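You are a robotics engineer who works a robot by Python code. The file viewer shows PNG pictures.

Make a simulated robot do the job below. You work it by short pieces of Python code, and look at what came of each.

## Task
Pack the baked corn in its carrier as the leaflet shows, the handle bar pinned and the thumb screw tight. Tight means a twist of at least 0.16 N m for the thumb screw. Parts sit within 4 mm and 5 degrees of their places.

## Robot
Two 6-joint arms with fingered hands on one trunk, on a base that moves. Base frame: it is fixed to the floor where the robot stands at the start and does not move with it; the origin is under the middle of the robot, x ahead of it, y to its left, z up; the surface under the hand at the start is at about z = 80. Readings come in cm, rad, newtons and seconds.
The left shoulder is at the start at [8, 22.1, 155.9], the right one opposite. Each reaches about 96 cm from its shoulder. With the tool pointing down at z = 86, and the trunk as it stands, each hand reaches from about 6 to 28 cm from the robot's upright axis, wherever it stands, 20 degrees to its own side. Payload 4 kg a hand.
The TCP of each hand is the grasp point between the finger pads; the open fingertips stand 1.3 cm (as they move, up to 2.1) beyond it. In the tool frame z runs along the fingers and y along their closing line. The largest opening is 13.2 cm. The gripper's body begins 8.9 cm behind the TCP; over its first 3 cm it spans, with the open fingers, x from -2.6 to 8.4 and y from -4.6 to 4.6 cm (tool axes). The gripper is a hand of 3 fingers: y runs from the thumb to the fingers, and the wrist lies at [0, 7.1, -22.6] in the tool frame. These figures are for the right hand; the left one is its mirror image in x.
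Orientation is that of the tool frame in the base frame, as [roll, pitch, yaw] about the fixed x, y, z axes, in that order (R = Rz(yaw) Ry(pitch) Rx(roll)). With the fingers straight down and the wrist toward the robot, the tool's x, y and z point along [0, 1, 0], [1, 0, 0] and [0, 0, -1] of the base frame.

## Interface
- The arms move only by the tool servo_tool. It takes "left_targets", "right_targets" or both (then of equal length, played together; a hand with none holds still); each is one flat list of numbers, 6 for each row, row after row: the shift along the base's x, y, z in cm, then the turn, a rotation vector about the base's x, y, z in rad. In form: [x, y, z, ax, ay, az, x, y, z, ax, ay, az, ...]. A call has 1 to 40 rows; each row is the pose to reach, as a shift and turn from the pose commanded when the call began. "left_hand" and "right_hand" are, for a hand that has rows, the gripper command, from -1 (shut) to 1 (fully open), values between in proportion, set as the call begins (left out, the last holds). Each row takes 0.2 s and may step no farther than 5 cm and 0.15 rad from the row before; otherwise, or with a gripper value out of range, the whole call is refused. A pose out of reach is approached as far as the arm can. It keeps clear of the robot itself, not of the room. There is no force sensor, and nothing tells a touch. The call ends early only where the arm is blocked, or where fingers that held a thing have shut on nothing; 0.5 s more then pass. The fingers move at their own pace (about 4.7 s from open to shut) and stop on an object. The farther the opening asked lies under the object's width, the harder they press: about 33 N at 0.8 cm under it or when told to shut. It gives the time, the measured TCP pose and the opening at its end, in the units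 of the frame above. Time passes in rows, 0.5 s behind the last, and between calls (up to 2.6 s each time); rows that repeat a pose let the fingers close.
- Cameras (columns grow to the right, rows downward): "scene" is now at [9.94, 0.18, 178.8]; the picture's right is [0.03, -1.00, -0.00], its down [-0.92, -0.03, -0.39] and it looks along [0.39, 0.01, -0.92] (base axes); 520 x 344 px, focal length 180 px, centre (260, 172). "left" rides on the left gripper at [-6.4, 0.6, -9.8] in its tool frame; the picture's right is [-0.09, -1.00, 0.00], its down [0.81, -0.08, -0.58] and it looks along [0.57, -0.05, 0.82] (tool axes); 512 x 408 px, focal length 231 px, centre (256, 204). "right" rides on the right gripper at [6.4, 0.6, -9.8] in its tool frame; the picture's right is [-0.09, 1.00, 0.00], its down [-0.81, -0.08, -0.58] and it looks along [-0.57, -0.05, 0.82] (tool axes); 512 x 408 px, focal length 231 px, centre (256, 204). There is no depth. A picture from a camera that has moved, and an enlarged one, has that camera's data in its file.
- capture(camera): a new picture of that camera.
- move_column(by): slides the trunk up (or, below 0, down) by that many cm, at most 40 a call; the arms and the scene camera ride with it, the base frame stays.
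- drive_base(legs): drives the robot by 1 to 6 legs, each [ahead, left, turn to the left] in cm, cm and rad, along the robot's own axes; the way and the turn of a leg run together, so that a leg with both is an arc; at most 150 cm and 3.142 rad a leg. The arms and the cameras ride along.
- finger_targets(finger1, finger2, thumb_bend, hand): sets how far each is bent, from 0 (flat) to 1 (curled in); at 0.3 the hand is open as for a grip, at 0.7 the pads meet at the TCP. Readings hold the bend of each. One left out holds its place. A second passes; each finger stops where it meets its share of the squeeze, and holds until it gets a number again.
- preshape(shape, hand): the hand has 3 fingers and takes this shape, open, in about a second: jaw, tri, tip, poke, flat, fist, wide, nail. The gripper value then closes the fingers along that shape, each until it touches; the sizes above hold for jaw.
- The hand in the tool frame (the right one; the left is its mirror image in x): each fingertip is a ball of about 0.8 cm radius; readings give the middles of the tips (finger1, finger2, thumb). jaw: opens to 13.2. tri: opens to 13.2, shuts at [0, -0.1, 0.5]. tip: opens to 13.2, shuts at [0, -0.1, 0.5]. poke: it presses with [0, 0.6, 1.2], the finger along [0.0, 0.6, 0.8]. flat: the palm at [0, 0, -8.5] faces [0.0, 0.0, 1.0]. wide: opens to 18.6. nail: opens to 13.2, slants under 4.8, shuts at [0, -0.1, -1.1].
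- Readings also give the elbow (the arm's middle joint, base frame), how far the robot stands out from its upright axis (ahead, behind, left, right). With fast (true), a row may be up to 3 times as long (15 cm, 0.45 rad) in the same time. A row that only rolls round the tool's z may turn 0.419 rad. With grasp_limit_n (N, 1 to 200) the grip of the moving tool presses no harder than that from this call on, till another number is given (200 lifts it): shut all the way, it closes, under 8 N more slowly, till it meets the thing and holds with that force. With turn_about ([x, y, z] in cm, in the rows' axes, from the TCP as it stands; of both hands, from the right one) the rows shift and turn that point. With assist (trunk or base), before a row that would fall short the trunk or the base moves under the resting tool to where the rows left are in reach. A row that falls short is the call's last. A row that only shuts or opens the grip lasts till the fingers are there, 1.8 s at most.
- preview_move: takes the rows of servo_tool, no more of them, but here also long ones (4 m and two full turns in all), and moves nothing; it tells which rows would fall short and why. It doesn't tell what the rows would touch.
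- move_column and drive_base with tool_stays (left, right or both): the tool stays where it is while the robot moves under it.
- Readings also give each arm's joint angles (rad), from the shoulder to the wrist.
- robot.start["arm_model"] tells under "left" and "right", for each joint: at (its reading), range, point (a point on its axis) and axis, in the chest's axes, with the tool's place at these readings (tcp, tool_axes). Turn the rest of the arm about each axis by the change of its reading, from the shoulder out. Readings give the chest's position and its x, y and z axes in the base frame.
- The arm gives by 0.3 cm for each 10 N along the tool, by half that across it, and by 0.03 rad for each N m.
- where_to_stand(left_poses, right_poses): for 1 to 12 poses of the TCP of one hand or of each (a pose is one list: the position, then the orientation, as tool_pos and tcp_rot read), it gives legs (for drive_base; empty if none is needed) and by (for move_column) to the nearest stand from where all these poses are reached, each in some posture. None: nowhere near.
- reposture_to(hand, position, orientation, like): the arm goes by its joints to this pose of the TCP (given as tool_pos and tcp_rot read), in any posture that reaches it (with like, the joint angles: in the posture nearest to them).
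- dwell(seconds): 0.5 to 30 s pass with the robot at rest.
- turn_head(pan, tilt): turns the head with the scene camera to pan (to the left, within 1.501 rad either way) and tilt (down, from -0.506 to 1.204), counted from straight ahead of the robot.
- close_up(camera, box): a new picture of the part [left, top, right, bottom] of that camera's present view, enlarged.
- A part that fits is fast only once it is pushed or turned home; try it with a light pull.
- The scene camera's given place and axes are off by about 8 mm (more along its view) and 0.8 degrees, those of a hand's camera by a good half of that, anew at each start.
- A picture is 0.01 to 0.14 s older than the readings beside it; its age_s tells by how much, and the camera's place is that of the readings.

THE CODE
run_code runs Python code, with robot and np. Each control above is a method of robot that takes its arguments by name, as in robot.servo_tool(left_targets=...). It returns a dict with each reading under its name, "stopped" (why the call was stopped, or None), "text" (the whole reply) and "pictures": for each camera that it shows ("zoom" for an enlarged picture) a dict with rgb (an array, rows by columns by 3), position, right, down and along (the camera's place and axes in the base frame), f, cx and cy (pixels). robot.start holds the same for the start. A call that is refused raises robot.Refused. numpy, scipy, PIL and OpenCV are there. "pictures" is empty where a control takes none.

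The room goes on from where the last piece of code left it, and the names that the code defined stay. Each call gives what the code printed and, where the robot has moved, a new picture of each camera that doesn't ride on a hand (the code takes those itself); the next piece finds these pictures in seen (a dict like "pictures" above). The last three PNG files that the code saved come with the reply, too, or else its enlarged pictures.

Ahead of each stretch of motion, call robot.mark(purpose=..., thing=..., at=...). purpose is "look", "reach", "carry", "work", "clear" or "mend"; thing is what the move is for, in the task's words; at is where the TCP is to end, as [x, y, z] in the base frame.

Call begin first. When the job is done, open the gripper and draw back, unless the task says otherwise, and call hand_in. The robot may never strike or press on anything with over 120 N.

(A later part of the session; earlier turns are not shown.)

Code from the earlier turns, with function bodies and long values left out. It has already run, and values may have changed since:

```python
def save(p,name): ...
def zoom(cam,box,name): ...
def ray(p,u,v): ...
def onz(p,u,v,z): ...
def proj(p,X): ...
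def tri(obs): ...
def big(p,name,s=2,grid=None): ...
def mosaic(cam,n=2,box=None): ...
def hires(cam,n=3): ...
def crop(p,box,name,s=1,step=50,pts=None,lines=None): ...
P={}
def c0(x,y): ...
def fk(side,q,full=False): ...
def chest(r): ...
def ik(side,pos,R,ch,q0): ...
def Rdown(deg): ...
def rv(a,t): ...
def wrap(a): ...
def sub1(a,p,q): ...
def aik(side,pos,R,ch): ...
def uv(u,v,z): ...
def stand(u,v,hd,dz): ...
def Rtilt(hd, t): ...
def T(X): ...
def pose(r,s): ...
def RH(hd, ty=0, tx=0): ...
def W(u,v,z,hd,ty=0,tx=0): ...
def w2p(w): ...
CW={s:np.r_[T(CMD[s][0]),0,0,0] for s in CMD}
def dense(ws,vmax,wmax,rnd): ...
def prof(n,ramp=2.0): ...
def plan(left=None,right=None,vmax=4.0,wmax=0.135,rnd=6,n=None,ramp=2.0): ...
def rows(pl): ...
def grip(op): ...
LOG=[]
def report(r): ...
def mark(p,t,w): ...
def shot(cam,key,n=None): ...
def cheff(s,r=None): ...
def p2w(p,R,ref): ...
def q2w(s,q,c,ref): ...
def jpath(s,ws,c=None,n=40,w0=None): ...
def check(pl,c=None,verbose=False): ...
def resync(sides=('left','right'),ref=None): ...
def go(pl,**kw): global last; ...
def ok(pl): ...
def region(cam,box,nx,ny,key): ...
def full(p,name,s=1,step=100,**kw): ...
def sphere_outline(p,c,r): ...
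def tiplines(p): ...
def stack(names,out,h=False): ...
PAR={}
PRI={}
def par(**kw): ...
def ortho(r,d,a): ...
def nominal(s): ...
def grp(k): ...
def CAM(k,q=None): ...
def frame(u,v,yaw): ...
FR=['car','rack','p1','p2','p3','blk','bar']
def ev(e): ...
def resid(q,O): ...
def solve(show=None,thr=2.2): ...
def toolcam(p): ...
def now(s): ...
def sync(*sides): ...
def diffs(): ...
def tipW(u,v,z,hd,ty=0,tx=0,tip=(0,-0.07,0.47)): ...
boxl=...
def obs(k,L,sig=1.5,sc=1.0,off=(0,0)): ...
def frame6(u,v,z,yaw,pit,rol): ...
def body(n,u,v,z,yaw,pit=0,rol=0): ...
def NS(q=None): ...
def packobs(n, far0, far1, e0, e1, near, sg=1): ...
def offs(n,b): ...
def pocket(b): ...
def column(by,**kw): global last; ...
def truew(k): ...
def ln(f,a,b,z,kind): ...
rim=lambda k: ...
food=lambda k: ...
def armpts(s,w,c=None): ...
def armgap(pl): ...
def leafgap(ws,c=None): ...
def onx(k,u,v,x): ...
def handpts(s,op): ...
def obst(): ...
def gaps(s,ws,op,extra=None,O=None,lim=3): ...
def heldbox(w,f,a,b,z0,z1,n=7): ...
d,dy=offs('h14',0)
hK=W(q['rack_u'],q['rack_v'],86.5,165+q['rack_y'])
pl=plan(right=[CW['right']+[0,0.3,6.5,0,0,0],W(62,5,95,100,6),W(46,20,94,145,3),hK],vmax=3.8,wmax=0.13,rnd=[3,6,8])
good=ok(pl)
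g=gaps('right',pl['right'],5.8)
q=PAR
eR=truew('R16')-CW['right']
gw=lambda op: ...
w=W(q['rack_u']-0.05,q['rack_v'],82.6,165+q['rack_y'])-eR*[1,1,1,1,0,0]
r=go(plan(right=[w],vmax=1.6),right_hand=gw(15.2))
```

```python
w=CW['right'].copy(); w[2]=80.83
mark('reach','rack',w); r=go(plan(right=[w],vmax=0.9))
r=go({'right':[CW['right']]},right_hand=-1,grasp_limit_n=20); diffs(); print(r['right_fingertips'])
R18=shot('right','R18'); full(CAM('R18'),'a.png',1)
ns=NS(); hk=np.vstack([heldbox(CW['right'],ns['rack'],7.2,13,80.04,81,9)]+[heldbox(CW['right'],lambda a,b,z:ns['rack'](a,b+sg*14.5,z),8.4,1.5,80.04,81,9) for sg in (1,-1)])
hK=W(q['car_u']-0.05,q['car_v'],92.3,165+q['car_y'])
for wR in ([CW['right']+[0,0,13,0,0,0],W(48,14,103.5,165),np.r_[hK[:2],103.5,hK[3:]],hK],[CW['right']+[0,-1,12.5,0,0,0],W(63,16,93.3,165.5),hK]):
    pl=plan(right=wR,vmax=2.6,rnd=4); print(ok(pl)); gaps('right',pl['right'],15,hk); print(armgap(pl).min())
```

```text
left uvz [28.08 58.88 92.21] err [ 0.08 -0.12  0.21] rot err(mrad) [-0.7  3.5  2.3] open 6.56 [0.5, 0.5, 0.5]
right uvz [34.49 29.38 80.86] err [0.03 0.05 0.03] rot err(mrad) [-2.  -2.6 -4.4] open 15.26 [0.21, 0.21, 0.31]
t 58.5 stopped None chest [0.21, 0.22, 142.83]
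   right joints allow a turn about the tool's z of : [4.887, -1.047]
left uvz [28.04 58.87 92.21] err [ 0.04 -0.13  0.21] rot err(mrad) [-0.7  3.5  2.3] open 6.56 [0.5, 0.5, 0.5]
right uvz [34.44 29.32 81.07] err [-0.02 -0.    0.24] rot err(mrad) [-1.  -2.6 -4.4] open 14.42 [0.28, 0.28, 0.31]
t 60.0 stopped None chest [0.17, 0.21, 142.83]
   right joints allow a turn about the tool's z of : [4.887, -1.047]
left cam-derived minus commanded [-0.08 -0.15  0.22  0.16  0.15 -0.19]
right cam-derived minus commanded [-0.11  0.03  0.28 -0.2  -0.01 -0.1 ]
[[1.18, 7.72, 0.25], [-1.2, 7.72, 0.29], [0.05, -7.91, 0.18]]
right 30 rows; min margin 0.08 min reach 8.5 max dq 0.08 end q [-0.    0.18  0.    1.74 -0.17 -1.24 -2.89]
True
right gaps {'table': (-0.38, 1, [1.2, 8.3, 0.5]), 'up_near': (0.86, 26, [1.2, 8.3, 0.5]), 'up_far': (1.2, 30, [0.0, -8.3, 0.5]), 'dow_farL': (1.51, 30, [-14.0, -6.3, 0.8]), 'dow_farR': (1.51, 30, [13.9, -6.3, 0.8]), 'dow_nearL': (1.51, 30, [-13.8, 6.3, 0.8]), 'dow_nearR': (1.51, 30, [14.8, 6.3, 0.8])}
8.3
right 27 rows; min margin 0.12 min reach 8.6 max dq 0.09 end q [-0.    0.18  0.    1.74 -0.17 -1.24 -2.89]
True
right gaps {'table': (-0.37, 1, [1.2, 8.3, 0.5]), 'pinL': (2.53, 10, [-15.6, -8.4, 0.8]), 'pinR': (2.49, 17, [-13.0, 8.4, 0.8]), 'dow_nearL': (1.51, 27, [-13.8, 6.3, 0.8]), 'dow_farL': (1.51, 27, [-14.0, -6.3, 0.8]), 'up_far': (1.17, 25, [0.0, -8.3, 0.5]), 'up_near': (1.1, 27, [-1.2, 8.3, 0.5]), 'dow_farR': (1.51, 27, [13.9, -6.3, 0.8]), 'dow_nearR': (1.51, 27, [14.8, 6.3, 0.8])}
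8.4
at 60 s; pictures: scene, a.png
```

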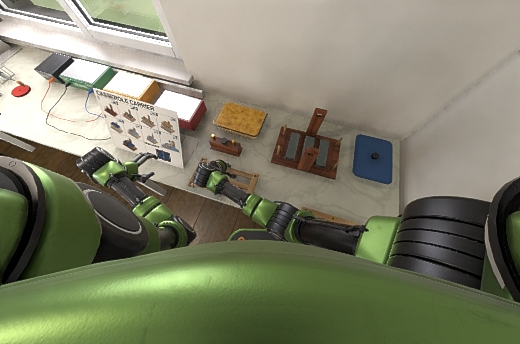

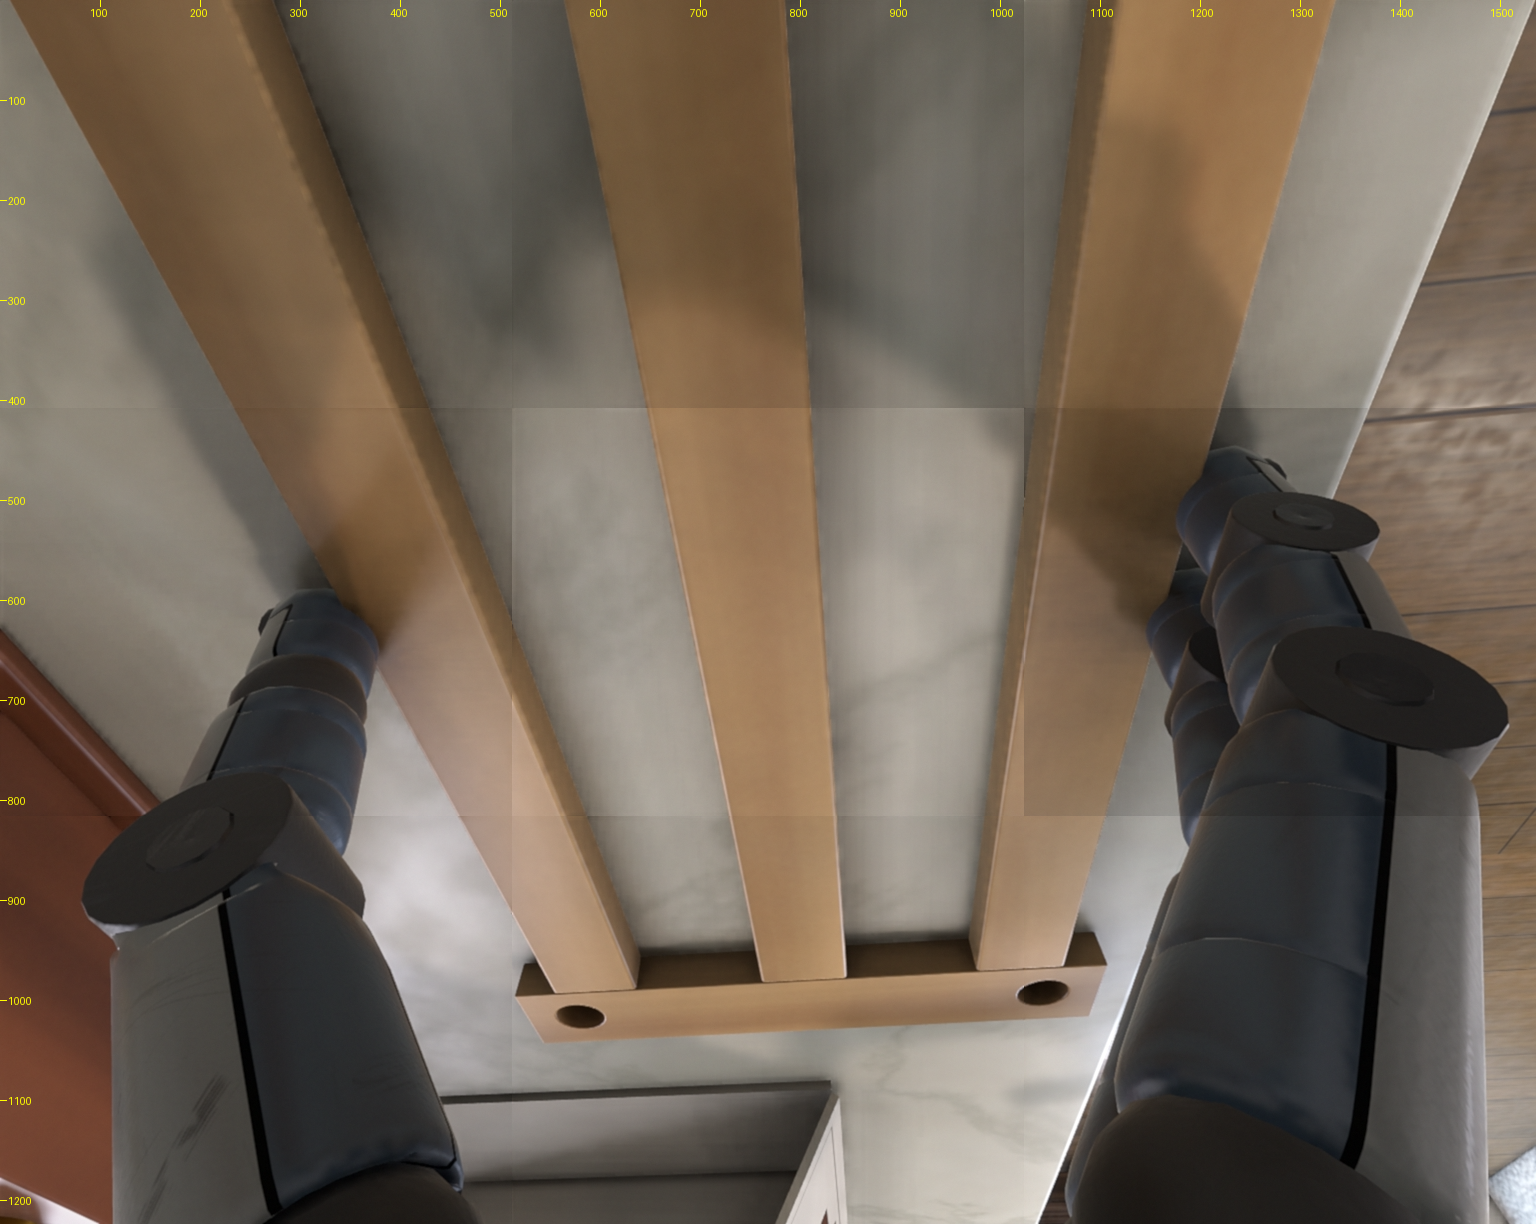

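```python
mark('carry','rack',hK)
r=go(plan(right=[CW['right']+[0,0,2.5,0,0,0]],vmax=0.8)); diffs(); print(r['right_fingertips'])
R19=shot('right','R19'); full(CAM('R19'),'a.png',1)
```

```text
!!! ended near row 6
left uvz [27.96 58.76 92.27] err [-0.04 -0.24  0.27] rot err(mrad) [-0.7  3.5  2.3] open 6.56 [0.5, 0.5, 0.5]
right uvz [34.32 29.33 83.46] err [ 0. -0.  0.] rot err(mrad) [ 0. -0.  0.] open 9.78 [0.42, 0.42, 0.41]
t 61.6 stopped stopped in row 6 (right hand): the held thing left the tool; the commanded pose is now the measured one chest [0.17, 0.21, 142.83]
   right joints allow a turn about the tool's z of : [1.222, -1.047]
   stopped in row 6 (right hand) : the held thing left the tool; the commanded pose is now the measured one
time_s: 61.6
left_tool_pos: [42.22, 49.52, 92.27]
left_tcp_rot: [2.412, 0.001, 1.224]
left_opening: 6.56
left_shape: jaw
left_bend: [0.5, 0.5, 0.5]
left_fingertips: [[-1.22, 4.1, 0.49], [1.2, 4.06, 0.54], [0.03, -4.19, 0.37]]
left_joint angles: [0.888, 0.061, 0.0, 1.861, 0.031, -1.913, -1.225]
left_elbow: [11.82, 26.71, 105.77]
right_tool_pos: [40.74, 19.45, 83.46]
right_tcp_rot: [-3.139, -0.001, -1.848]
right_opening: 9.78
right_shape: wide
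right_bend: [0.42, 0.42, 0.41]
right_fingertips: [[1.23, 5.34, 0.67], [-1.15, 5.5, 0.62], [-0.02, -5.41, 0.51]]
right_joint angles: [-1.033, 0.34, 0.0, 1.262, -0.681, -1.428, -1.792]
right_elbow: [16.46, -8.69, 108.8]
right joints allow a turn about the tool's z of: [1.222, -1.047]
trunk travel left (down, up): [-68.1, 15.9]
robot x, y, heading: [0.13, -0.35, -0.002]
stands out: [48.4, 29.0, 58.5, 31.7]
chest position: [0.17, 0.21, 142.83]
chest axes: [[1.0, -0.0001, -0.0013], [0.0001, 1.0, -0.0016], [0.0013, 0.0016, 1.0]]
head pan, tilt: [0.028, 1.164]
stopped in row 6 (right hand): the held thing left the tool; the commanded pose is now the measured one
left cam-derived minus commanded [-0.09 -0.18  0.23  0.16  0.16 -0.2 ]
right cam-derived minus commanded [ 0.01  0.07  0.02 -0.05 -0.01  0.08]
[[1.23, 5.34, 0.67], [-1.15, 5.5, 0.62], [-0.02, -5.41, 0.51]]
at 62 s; pictures: scene, a.png
```

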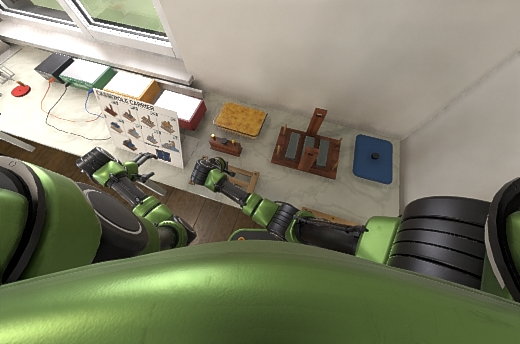

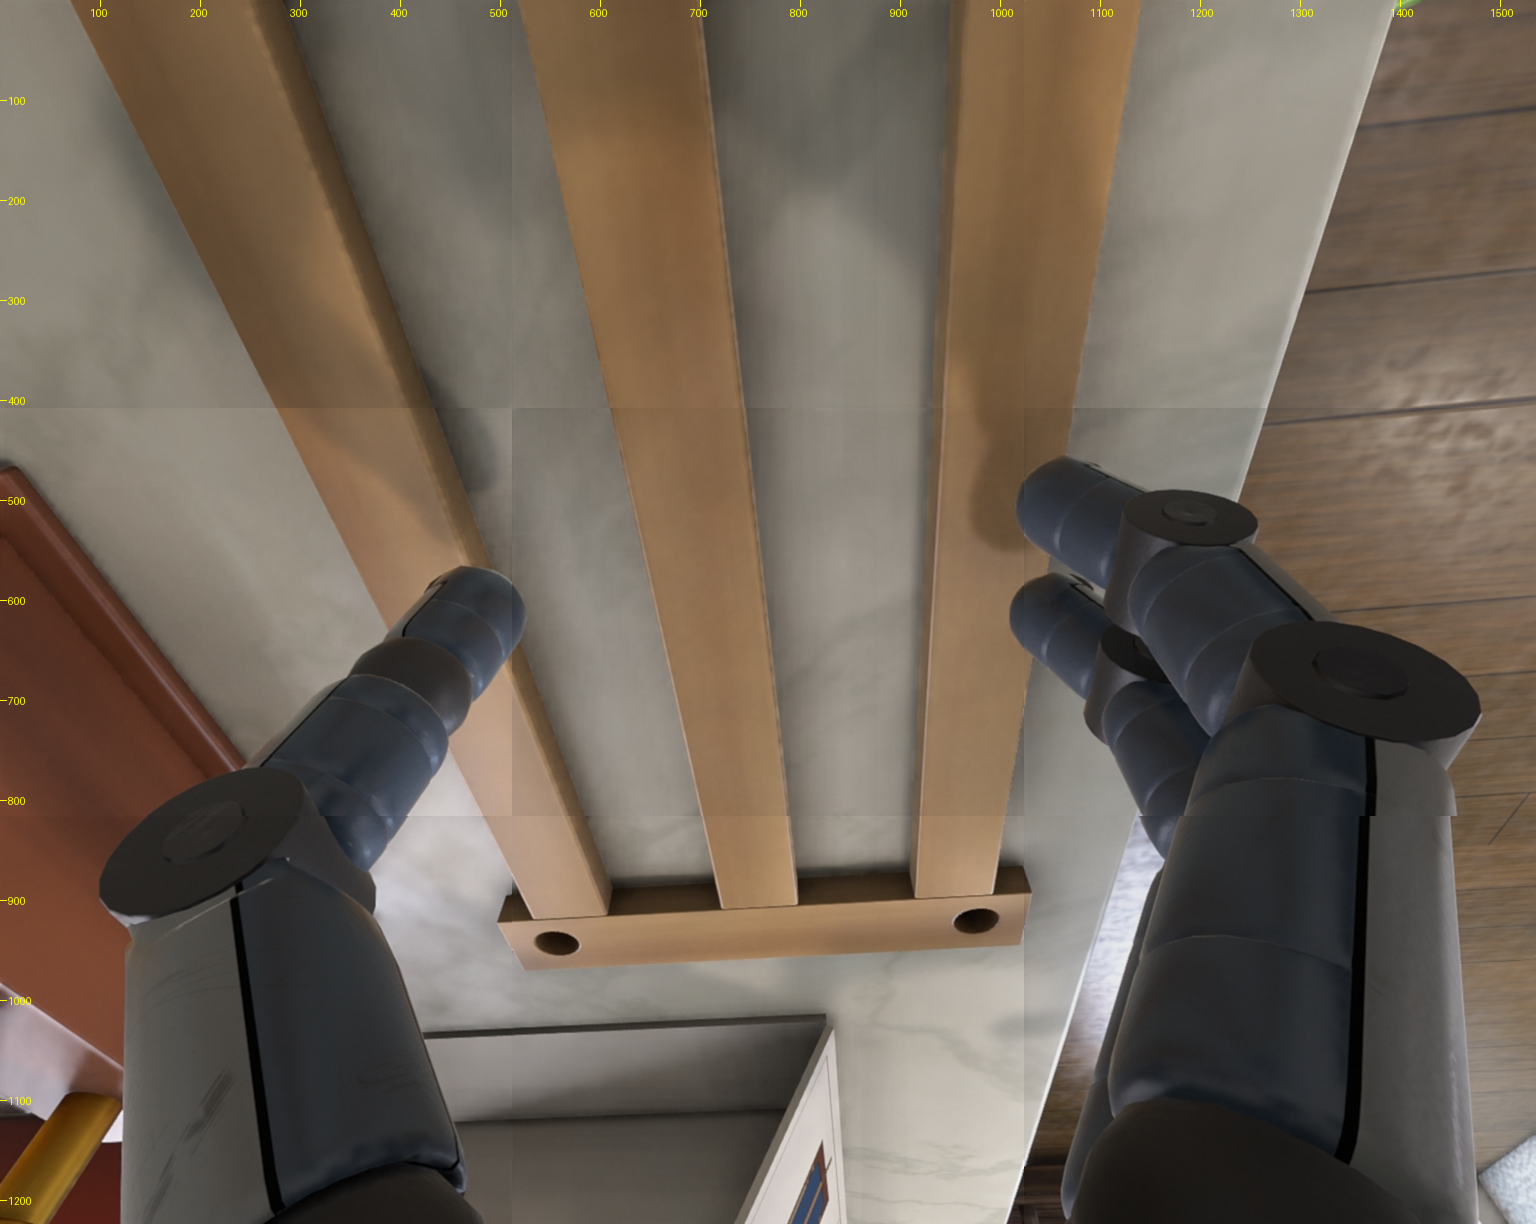

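```python
mark('mend','rack',W(35.7,29.3,80.3,164))
last=robot.preshape(shape='nail',hand='right'); report(last); print(last['right_fingertips'])
FR.append('rk2'); par(rk2_u=35.7,rk2_v=29.3,rk2_y=0)
def rackobs(f,h0,h1,c0,c1,e0,e1,z='zr',y0=0,y1=0):
    return [('%s(da,db,%s)'%(f,z),*h0,1.2),('%s(-da,db,%s)'%(f,z),*h1,1.2),('%s(ra,rbi,%s)'%(f,z),*c0),('%s(-ra,rbi,%s)'%(f,z),*c1),('(%s(sl3,rbi,%s),%s(sl3,-5,%s))'%(f,z,f,z),e0,y0),('(%s(-sl3,rbi,%s),%s(-sl3,-5,%s))'%(f,z,f,z),e1,y1)]
obs('R19',rackobs('rk2',(557,943),(976,921),(497,923),(1031,892),71,1141)+[('blk(-kpa,-kpb,zt)',17,465,3),('uv(st2_u,st2_v,zt)',826,1014)],2)
par(st2_u=34.5,st2_v=51.5); obs('R16',[('uv(st2_u,st2_v,zt)',823,940)],2)
solve(show=r'^(rk2|R19)'); q=PAR; eR=truew('R19')-CW['right']; print(eR)
w=W(q['rk2_u']-0.07,q['rk2_v'],82.9,165+q['rk2_y'])-eR*[1,1,1,1,0,0]
r=go(plan(right=[w],vmax=1.0),right_hand=grip(3.6)); print(r['right_fingertips'])
R20=shot('right','R20'); full(CAM('R20'),'a.png',1)
```

```text
left uvz [27.98 58.78 92.25] err [-0.02 -0.22  0.25] rot err(mrad) [-0.7  3.5  2.3] open 6.56 [0.5, 0.5, 0.5]
right uvz [34.33 29.36 83.48] err [0.01 0.02 0.02] rot err(mrad) [ 0. -0.  0.] open 13.14 [0.3, 0.31, 0.3]
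t 63.0 stopped None chest [0.2, 0.22, 142.83]
[[1.28, 7.3, 0.52], [-1.23, 7.2, 0.54], [-0.02, -7.4, 0.44]]
rms 0.5995897345072019
  big S2car car(-A,B,zb) [ 1.71 -5.2 ]
  big S2parts p1(-pw,-plen,zp) [ 2.97 -6.94]
  big S2parts car(-A,B,zb) [ 2.18 -6.19]
  big R5 (pd(-pw,plen,-ph+.15),pd(-pw,-plen,-ph+.15)) [9.47 0.  ]
  big R6 car(-da,-db,zb) [-13.32  -2.81]
  big S16car car(Ai,-sw,s1) [7.45 1.4 ]
rk2_u=35.64(0.06); rk2_v=29.41(0.09); rk2_y=-1.32(0.14); R19_t0=0.01(0.06); R19_r0=0.0004(0.0016); R19_t1=-0.07(0.06); R19_r1=0.0002(0.0017); R19_t2=0.03(0.05); R19_r2=0.0003(0.0018)
[ 0.01  0.04 -0.04 -0.06 -0.04  0.11]
left uvz [27.98 58.77 92.25] err [-0.02 -0.23  0.25] rot err(mrad) [-0.7  3.5  2.3] open 6.56 [0.5, 0.5, 0.5]
right uvz [35.76 29.23 82.84] err [ 0.2  -0.15 -0.1 ] rot err(mrad) [-1.   0.6 -3.4] open 4.15 [0.61, 0.61, 0.48]
t 64.5 stopped None chest [0.21, 0.21, 142.83]
   right joints allow a turn about the tool's z of : [4.887, -1.047]
[[1.15, 2.86, -1.01], [-1.15, 2.9, -1.1], [-0.03, -3.08, -1.21]]
at 64 s; pictures: scene, a.png
```

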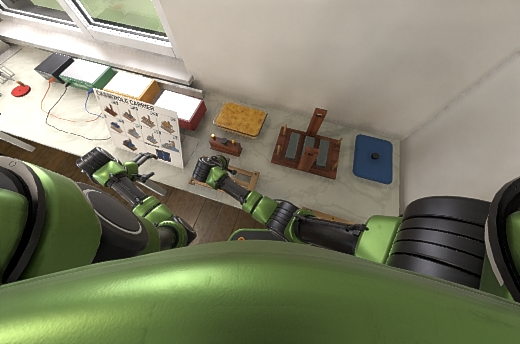

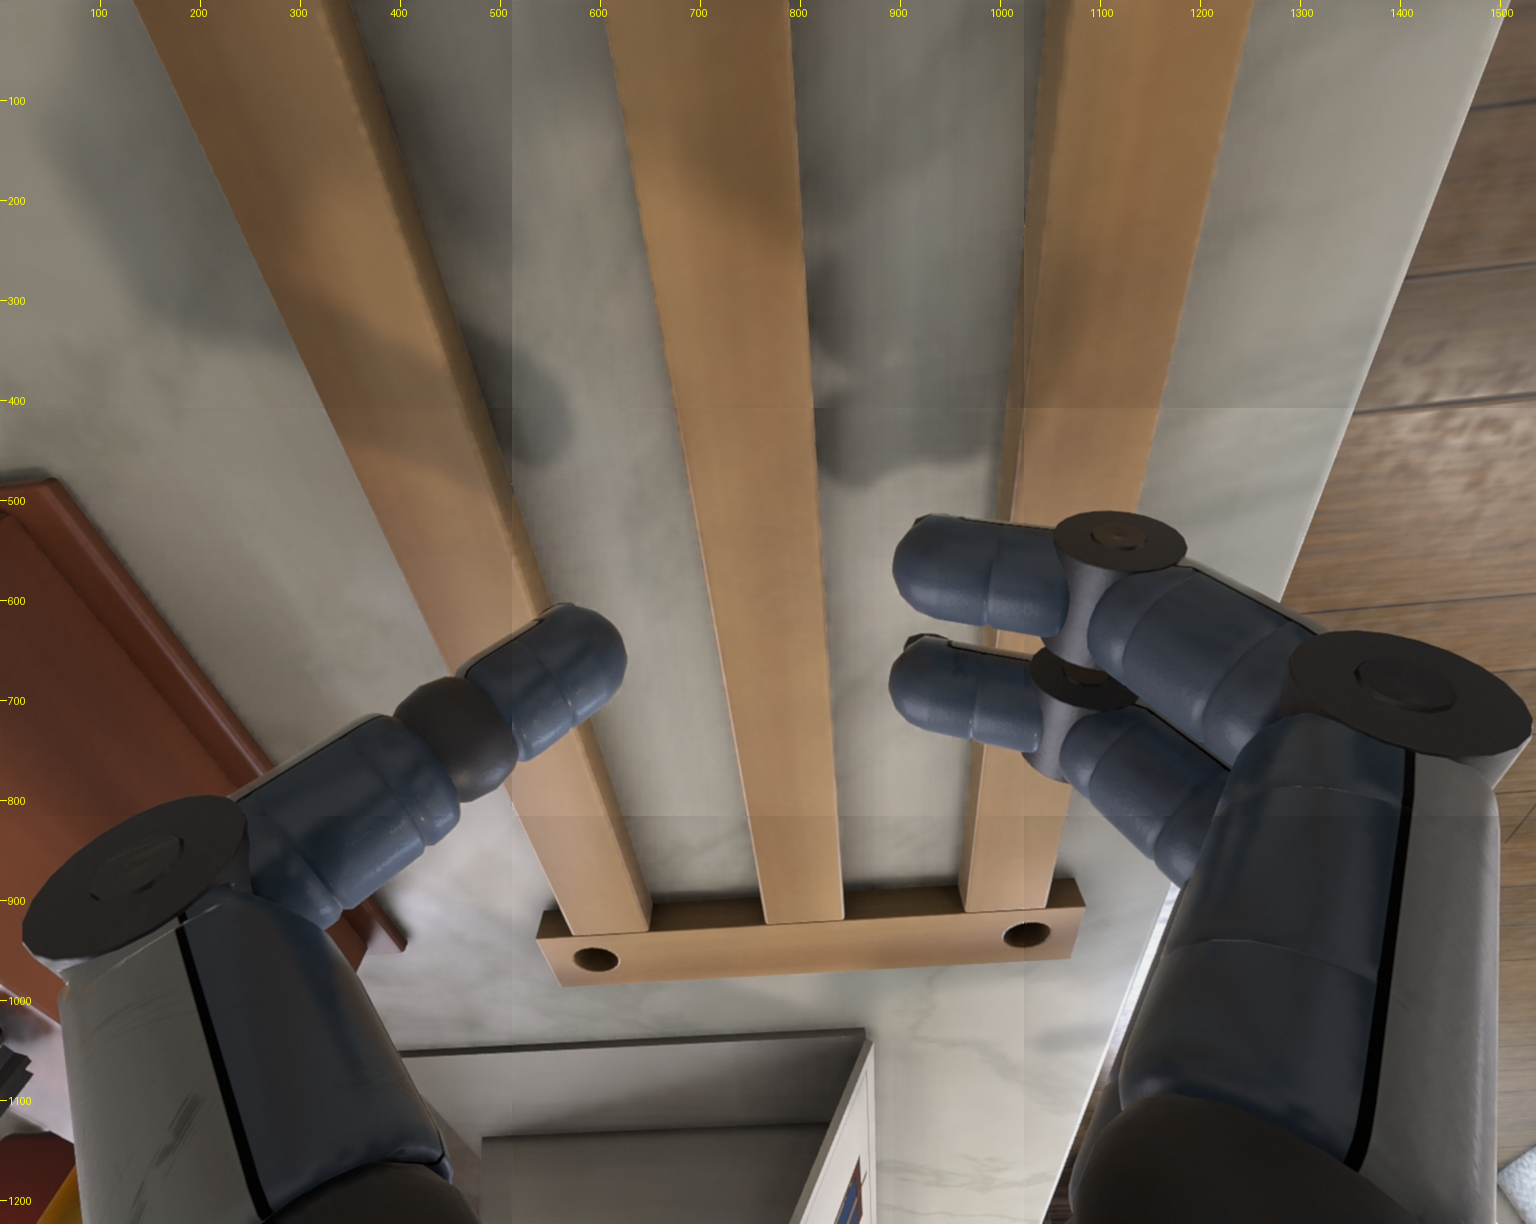

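```python
last=robot.capture(camera='right') if False else last
z=region('right',[160,160,80],3,2,'R20z'); full(z,'a.png',1,50)
rr=robot.capture(camera='right'); print(rr['text'])
crop(P['R18'],[1130,420,1400,720],'/tmp/t0.bmp',3,20); crop(P['R18'],[200,540,420,840],'/tmp/t1.bmp',3,20); stack(['/tmp/t1.bmp','/tmp/t0.bmp'],'b.png',True)
full(region('scene',[185,148,34],2,2,'S20h'),'c.png',1.4)
```

```text
taken
at 64 s; pictures: a.png, b.png, c.png
```

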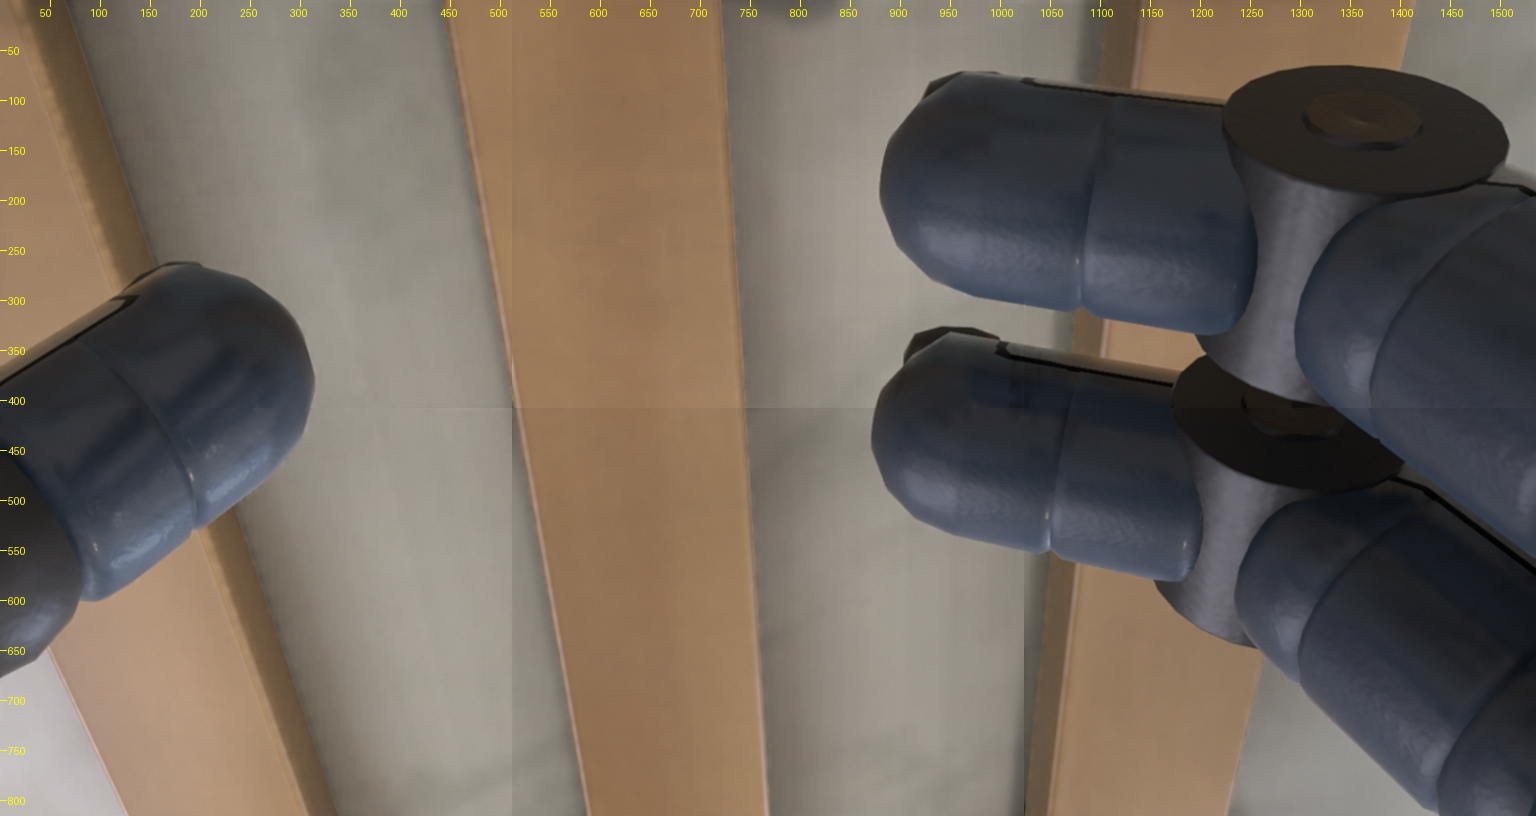

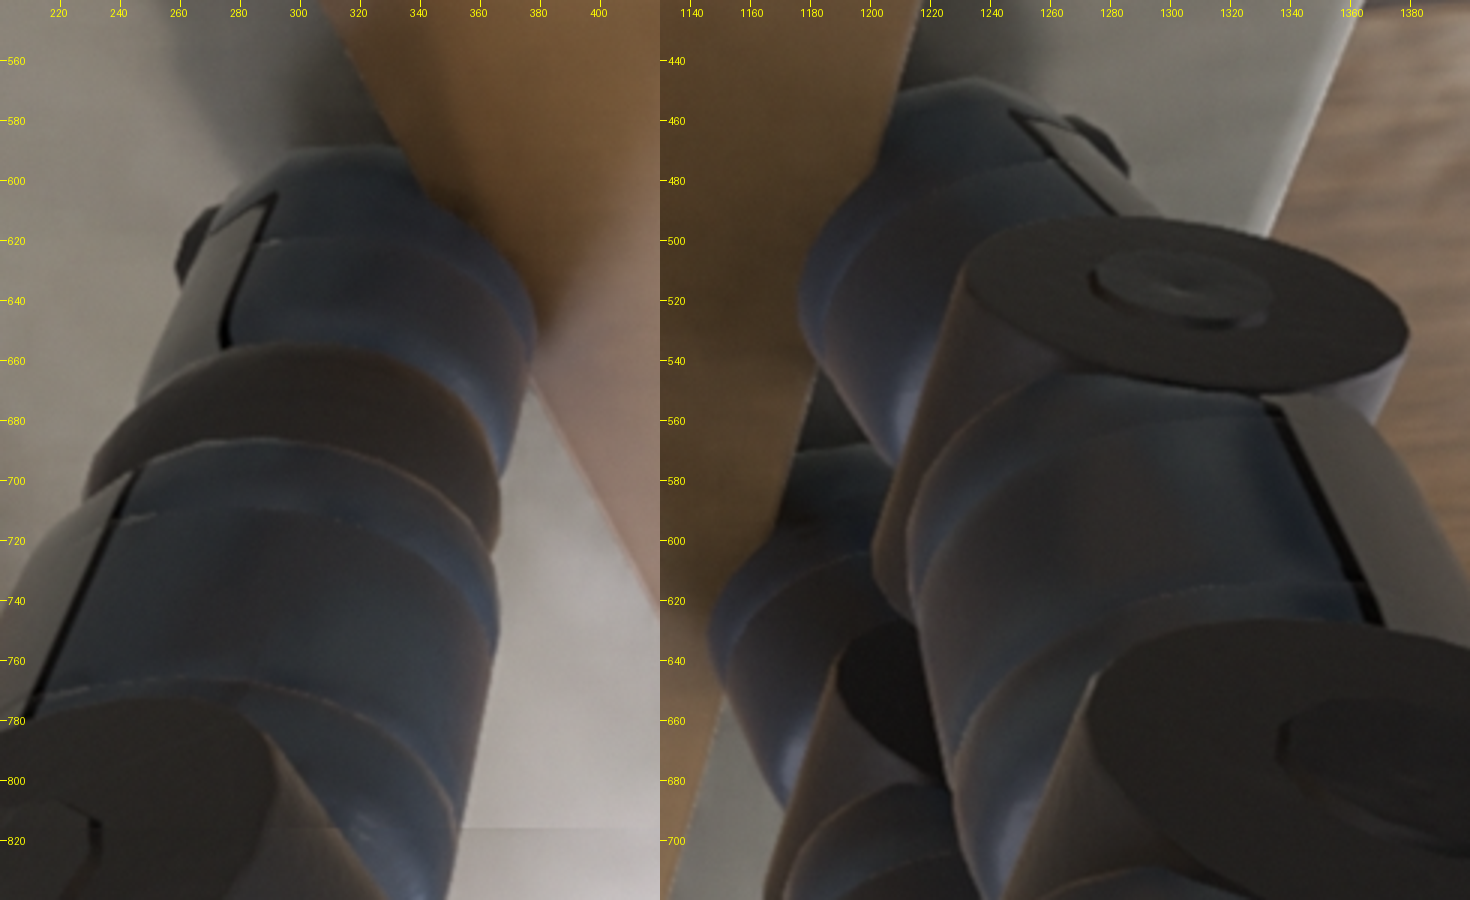

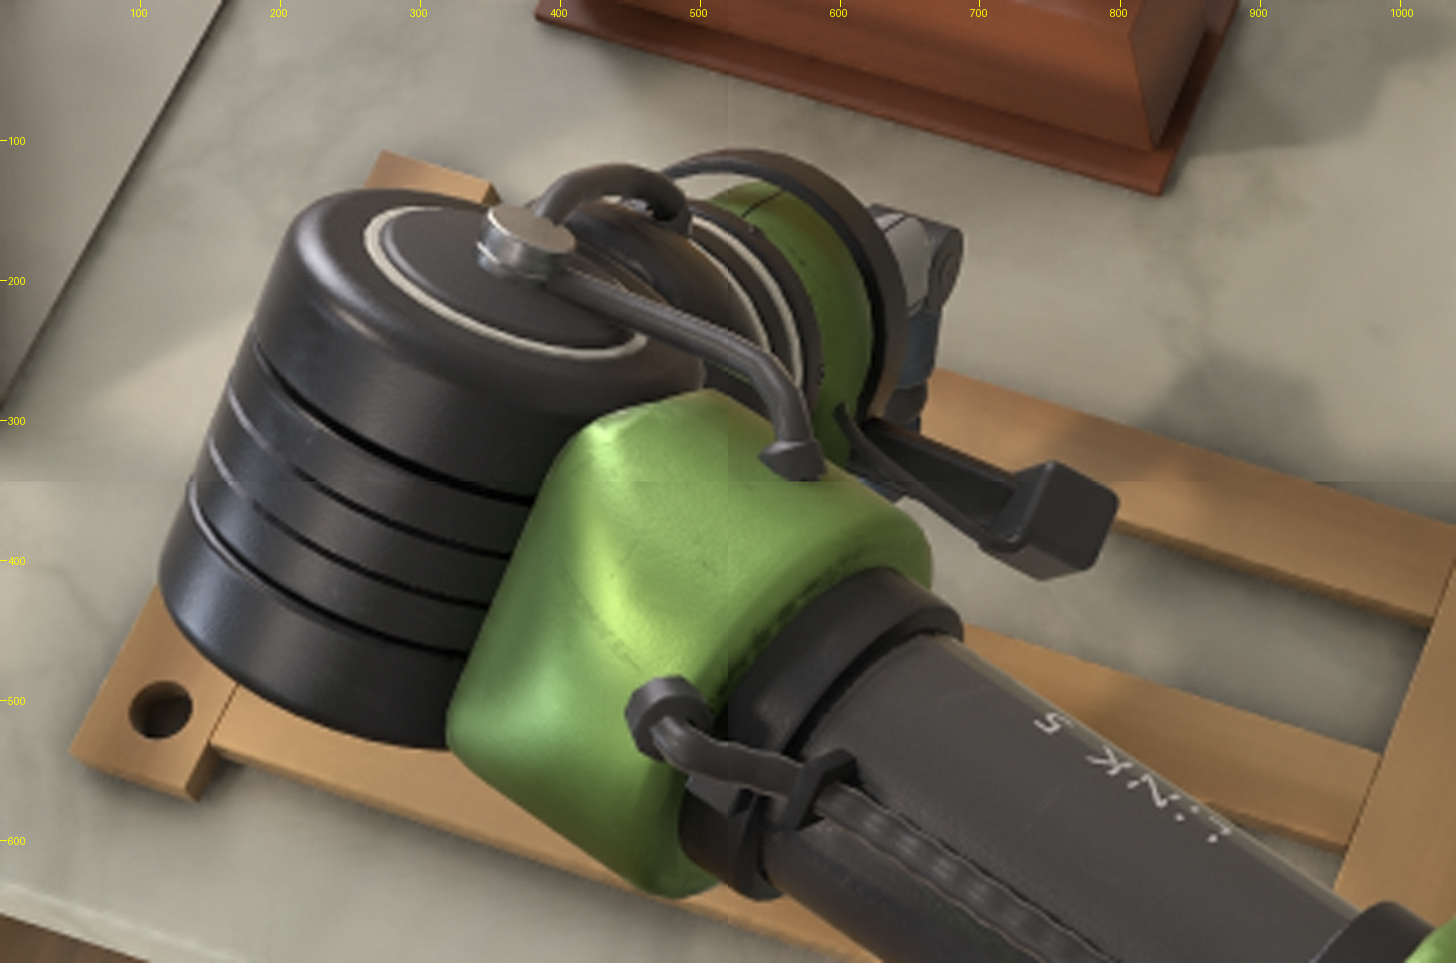

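```python
obs('R20',rackobs('rk2',(596.5,959.5),(1026.5,935),(535,939),(1085,905),132,1252)+[('blk(-kpa,-kpb,zt)',57,477,3),('uv(st2_u,st2_v,zt)',865,1028),('blk(-kpa,kpb,zt)',408,944)],2)
solve(show=r'^(rk2|R20)',thr=4); q=PAR; eR=truew('R20')-CW['right']; print(eR)
w=W(q['rk2_u']-0.05,q['rk2_v'],79.8,165+q['rk2_y'])-eR*[1,1,1,0.5,0,0]
mark('mend','rack',w); r=go(plan(right=[w],vmax=1.0)); diffs(); print(r['right_fingertips'])
r=go({'right':[CW['right']]},right_hand=-1,grasp_limit_n=7); diffs(); print(r['right_fingertips'])
R21=shot('right','R21'); full(CAM('R21'),'a.png',1)
```

```text
rms 0.595141256382366
  big R5 (pd(-pw,plen,-ph+.15),pd(-pw,-plen,-ph+.15)) [9.55 0.  ]
rk2_u=35.67(0.05); rk2_v=29.39(0.06); rk2_y=-1.26(0.11); R20_t0=0.07(0.05); R20_r0=-0.0001(0.0014); R20_t1=-0.01(0.05); R20_r1=0.0003(0.0016); R20_t2=-0.02(0.04); R20_r2=0.0011(0.0015)
[ 0.08 -0.06 -0.1  -0.12 -0.17  0.04]
left uvz [27.97 58.77 92.26] err [-0.03 -0.23  0.26] rot err(mrad) [-0.7  3.5  2.3] open 6.56 [0.5, 0.5, 0.5]
right uvz [35.7  29.39 79.96] err [ 0.16 -0.05  0.06] rot err(mrad) [-1.   1.6 -4.5] open 3.61 [0.63, 0.63, 0.48]
t 66.2 stopped None chest [0.18, 0.21, 142.83]
   right joints allow a turn about the tool's z of : [1.571, -1.047]
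left cam-derived minus commanded [-0.08 -0.16  0.23  0.16  0.14 -0.2 ]
right cam-derived minus commanded [ 0.02  0.    0.14 -0.22 -0.13  0.11]
[[1.24, 2.63, -1.06], [-1.19, 2.63, -1.1], [-0.01, -2.68, -1.2]]
left uvz [27.99 58.79 92.26] err [-0.01 -0.21  0.26] rot err(mrad) [-0.7  3.5  2.3] open 6.56 [0.5, 0.5, 0.5]
right uvz [35.54 29.42 79.86] err [-0.   -0.02 -0.04] rot err(mrad) [-1.   0.6 -4.5] open 2.07 [0.7, 0.7, 0.48]
t 67.8 stopped None chest [0.22, 0.22, 142.83]
   right joints allow a turn about the tool's z of : [1.571, -1.047]
left cam-derived minus commanded [-0.06 -0.16  0.23  0.16  0.15 -0.2 ]
right cam-derived minus commanded [ 0.03  0.01  0.16 -0.19 -0.2   0.  ]
[[1.19, 1.8, -1.07], [-1.22, 1.87, -1.14], [0.05, -1.92, -1.18]]
at 68 s; pictures: scene, a.png
```

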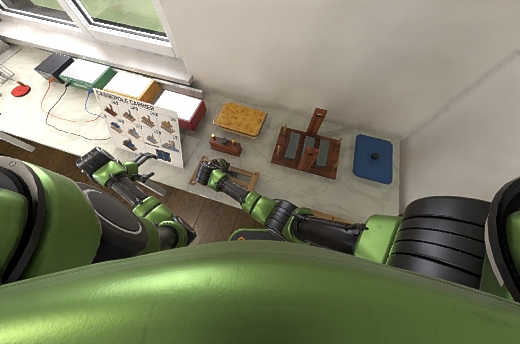

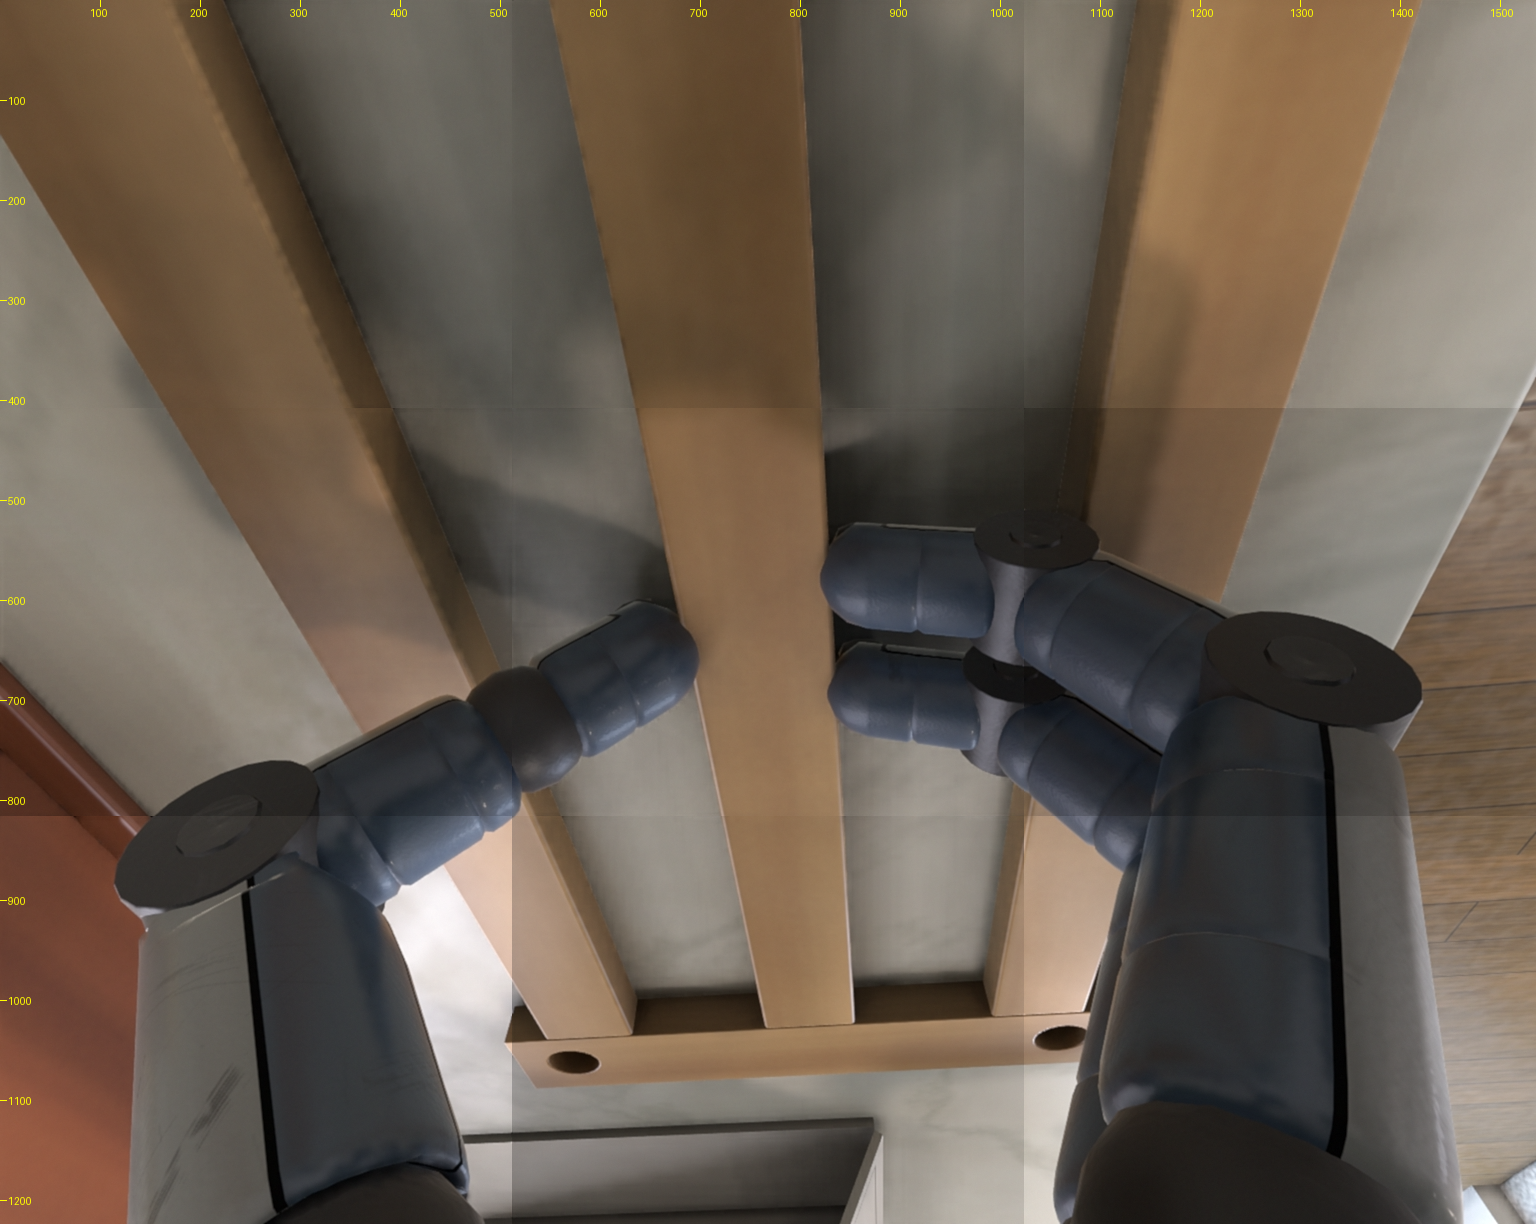

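```python
obs('R21',[('rk2(da,db,zr)',573.5,1062.5),('rk2(-da,db,zr)',1061,1038),('rk2(ra,rbi,zr)',504,1043),('(rk2(sl3,rbi,zr),rk2(sl3,-5,zr))',0,133),('(rk2(-sl3,rbi,zr),rk2(-sl3,-5,zr))',1422,0),('(rk2(sl1,rbi,zr),rk2(sl1,-5,zr))',552,0),('(rk2(-sl1,rbi,zr),rk2(-sl1,-5,zr))',801,0),('uv(st2_u,st2_v,zt)',873,1117)],2)
for i in range(3): PRI['R21_t%d'%i]=(0,0.3)
solve(show=r'^(rk2|R21|zt|zr|right)',thr=4); q=PAR; print(truew('R21'),truew('R21')-CW['right'])
print(truew('R20'))
print(LOG[-1]['right_joint angles'],LOG[-2]['right_joint angles'])
```

```text
rms 0.5916431965186122
  big R5 (pd(-pw,plen,-ph+.15),pd(-pw,-plen,-ph+.15)) [9.51 0.  ]
right_t0=0.07(0.03); right_r0=0.0004(0.0012); right_t1=-0.24(0.05); right_r1=0.0034(0.0012); right_t2=-0.42(0.10); right_r2=0.0055(0.0010); right_f=-0.0006(0.0016); zt=80.08(0.11); zr=81.00(0.11); zrim=85.34(0.23); ztab=85.11(0.20); zred=87.82(0.29); rk2_u=35.66(0.05); rk2_v=29.39(0.06); rk2_y=-1.27(0.10); R21_t0=-0.08(0.05); R21_r0=-0.0001(0.0015); R21_t1=-0.14(0.09); R21_r1=0.0012(0.0017); R21_t2=0.18(0.07); R21_r2=-0.0001(0.0015)
[ 35.64  29.44  79.83 163.65  -0.19   0.06] [ 0.1  -0.01 -0.07 -0.15 -0.19  0.06]
[ 35.64  29.32  82.84 163.6   -0.17   0.04]
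[-1.011, 0.374, 0.0, 1.11, -0.693, -1.326, -1.726] [-1.009, 0.374, 0.0, 1.112, -0.689, -1.328, -1.73]
at 68 s; pictures: none, as the robot has not moved
```

```python
w=CW['right']+[0,0,-0.5,0,0,0]
mark('mend','rack',w); r=go({'right':[CW['right'],w,w]},right_hand=grip(2.8)); diffs(); print(r['right_fingertips'])
r=go({'right':[CW['right']]},right_hand=-1,grasp_limit_n=7); diffs(); print(r['right_fingertips'],r['right_joint angles'])
R22=shot('right','R22'); full(CAM('R22'),'a.png',1)
```

```text
left uvz [27.99 58.76 92.26] err [-0.01 -0.24  0.26] rot err(mrad) [-0.7  3.5  2.3] open 6.56 [0.5, 0.5, 0.5]
right uvz [35.78 29.32 79.7 ] err [ 0.24 -0.12  0.3 ] rot err(mrad) [ 1.   0.6 -4.5] open 2.81 [0.67, 0.67, 0.48]
t 69.7 stopped None chest [0.21, 0.11, 142.79]
   right joints allow a turn about the tool's z of : [1.396, -1.047]
left cam-derived minus commanded [-0.06 -0.19  0.23  0.15  0.14 -0.2 ]
right cam-derived minus commanded [ 0.27 -0.03  0.23 -0.27  0.    0.  ]
[[1.21, 2.07, -1.06], [-1.19, 2.07, -1.11], [0.0, -2.13, -1.36]]
left uvz [27.97 58.78 92.26] err [-0.03 -0.22  0.26] rot err(mrad) [-0.7  3.5  2.3] open 6.56 [0.5, 0.5, 0.5]
right uvz [35.79 29.37 79.65] err [ 0.25 -0.07  0.25] rot err(mrad) [-0.1 -4.6 -1.5] open 2.36 [0.7, 0.7, 0.48]
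t 70.8 stopped None chest [0.23, 0.15, 142.79]
   right joints allow a turn about the tool's z of : [1.396, -1.047]
left cam-derived minus commanded [-0.08 -0.16  0.23  0.16  0.15 -0.2 ]
right cam-derived minus commanded [ 0.2   0.17  0.22 -0.17 -0.01 -0.29]
[[1.22, 1.81, -1.12], [-1.22, 1.81, -1.1], [0.02, -2.0, -1.36]] [-1.011, 0.377, 0.0, 1.096, -0.7, -1.318, -1.717]
at 71 s; pictures: scene, a.png
```

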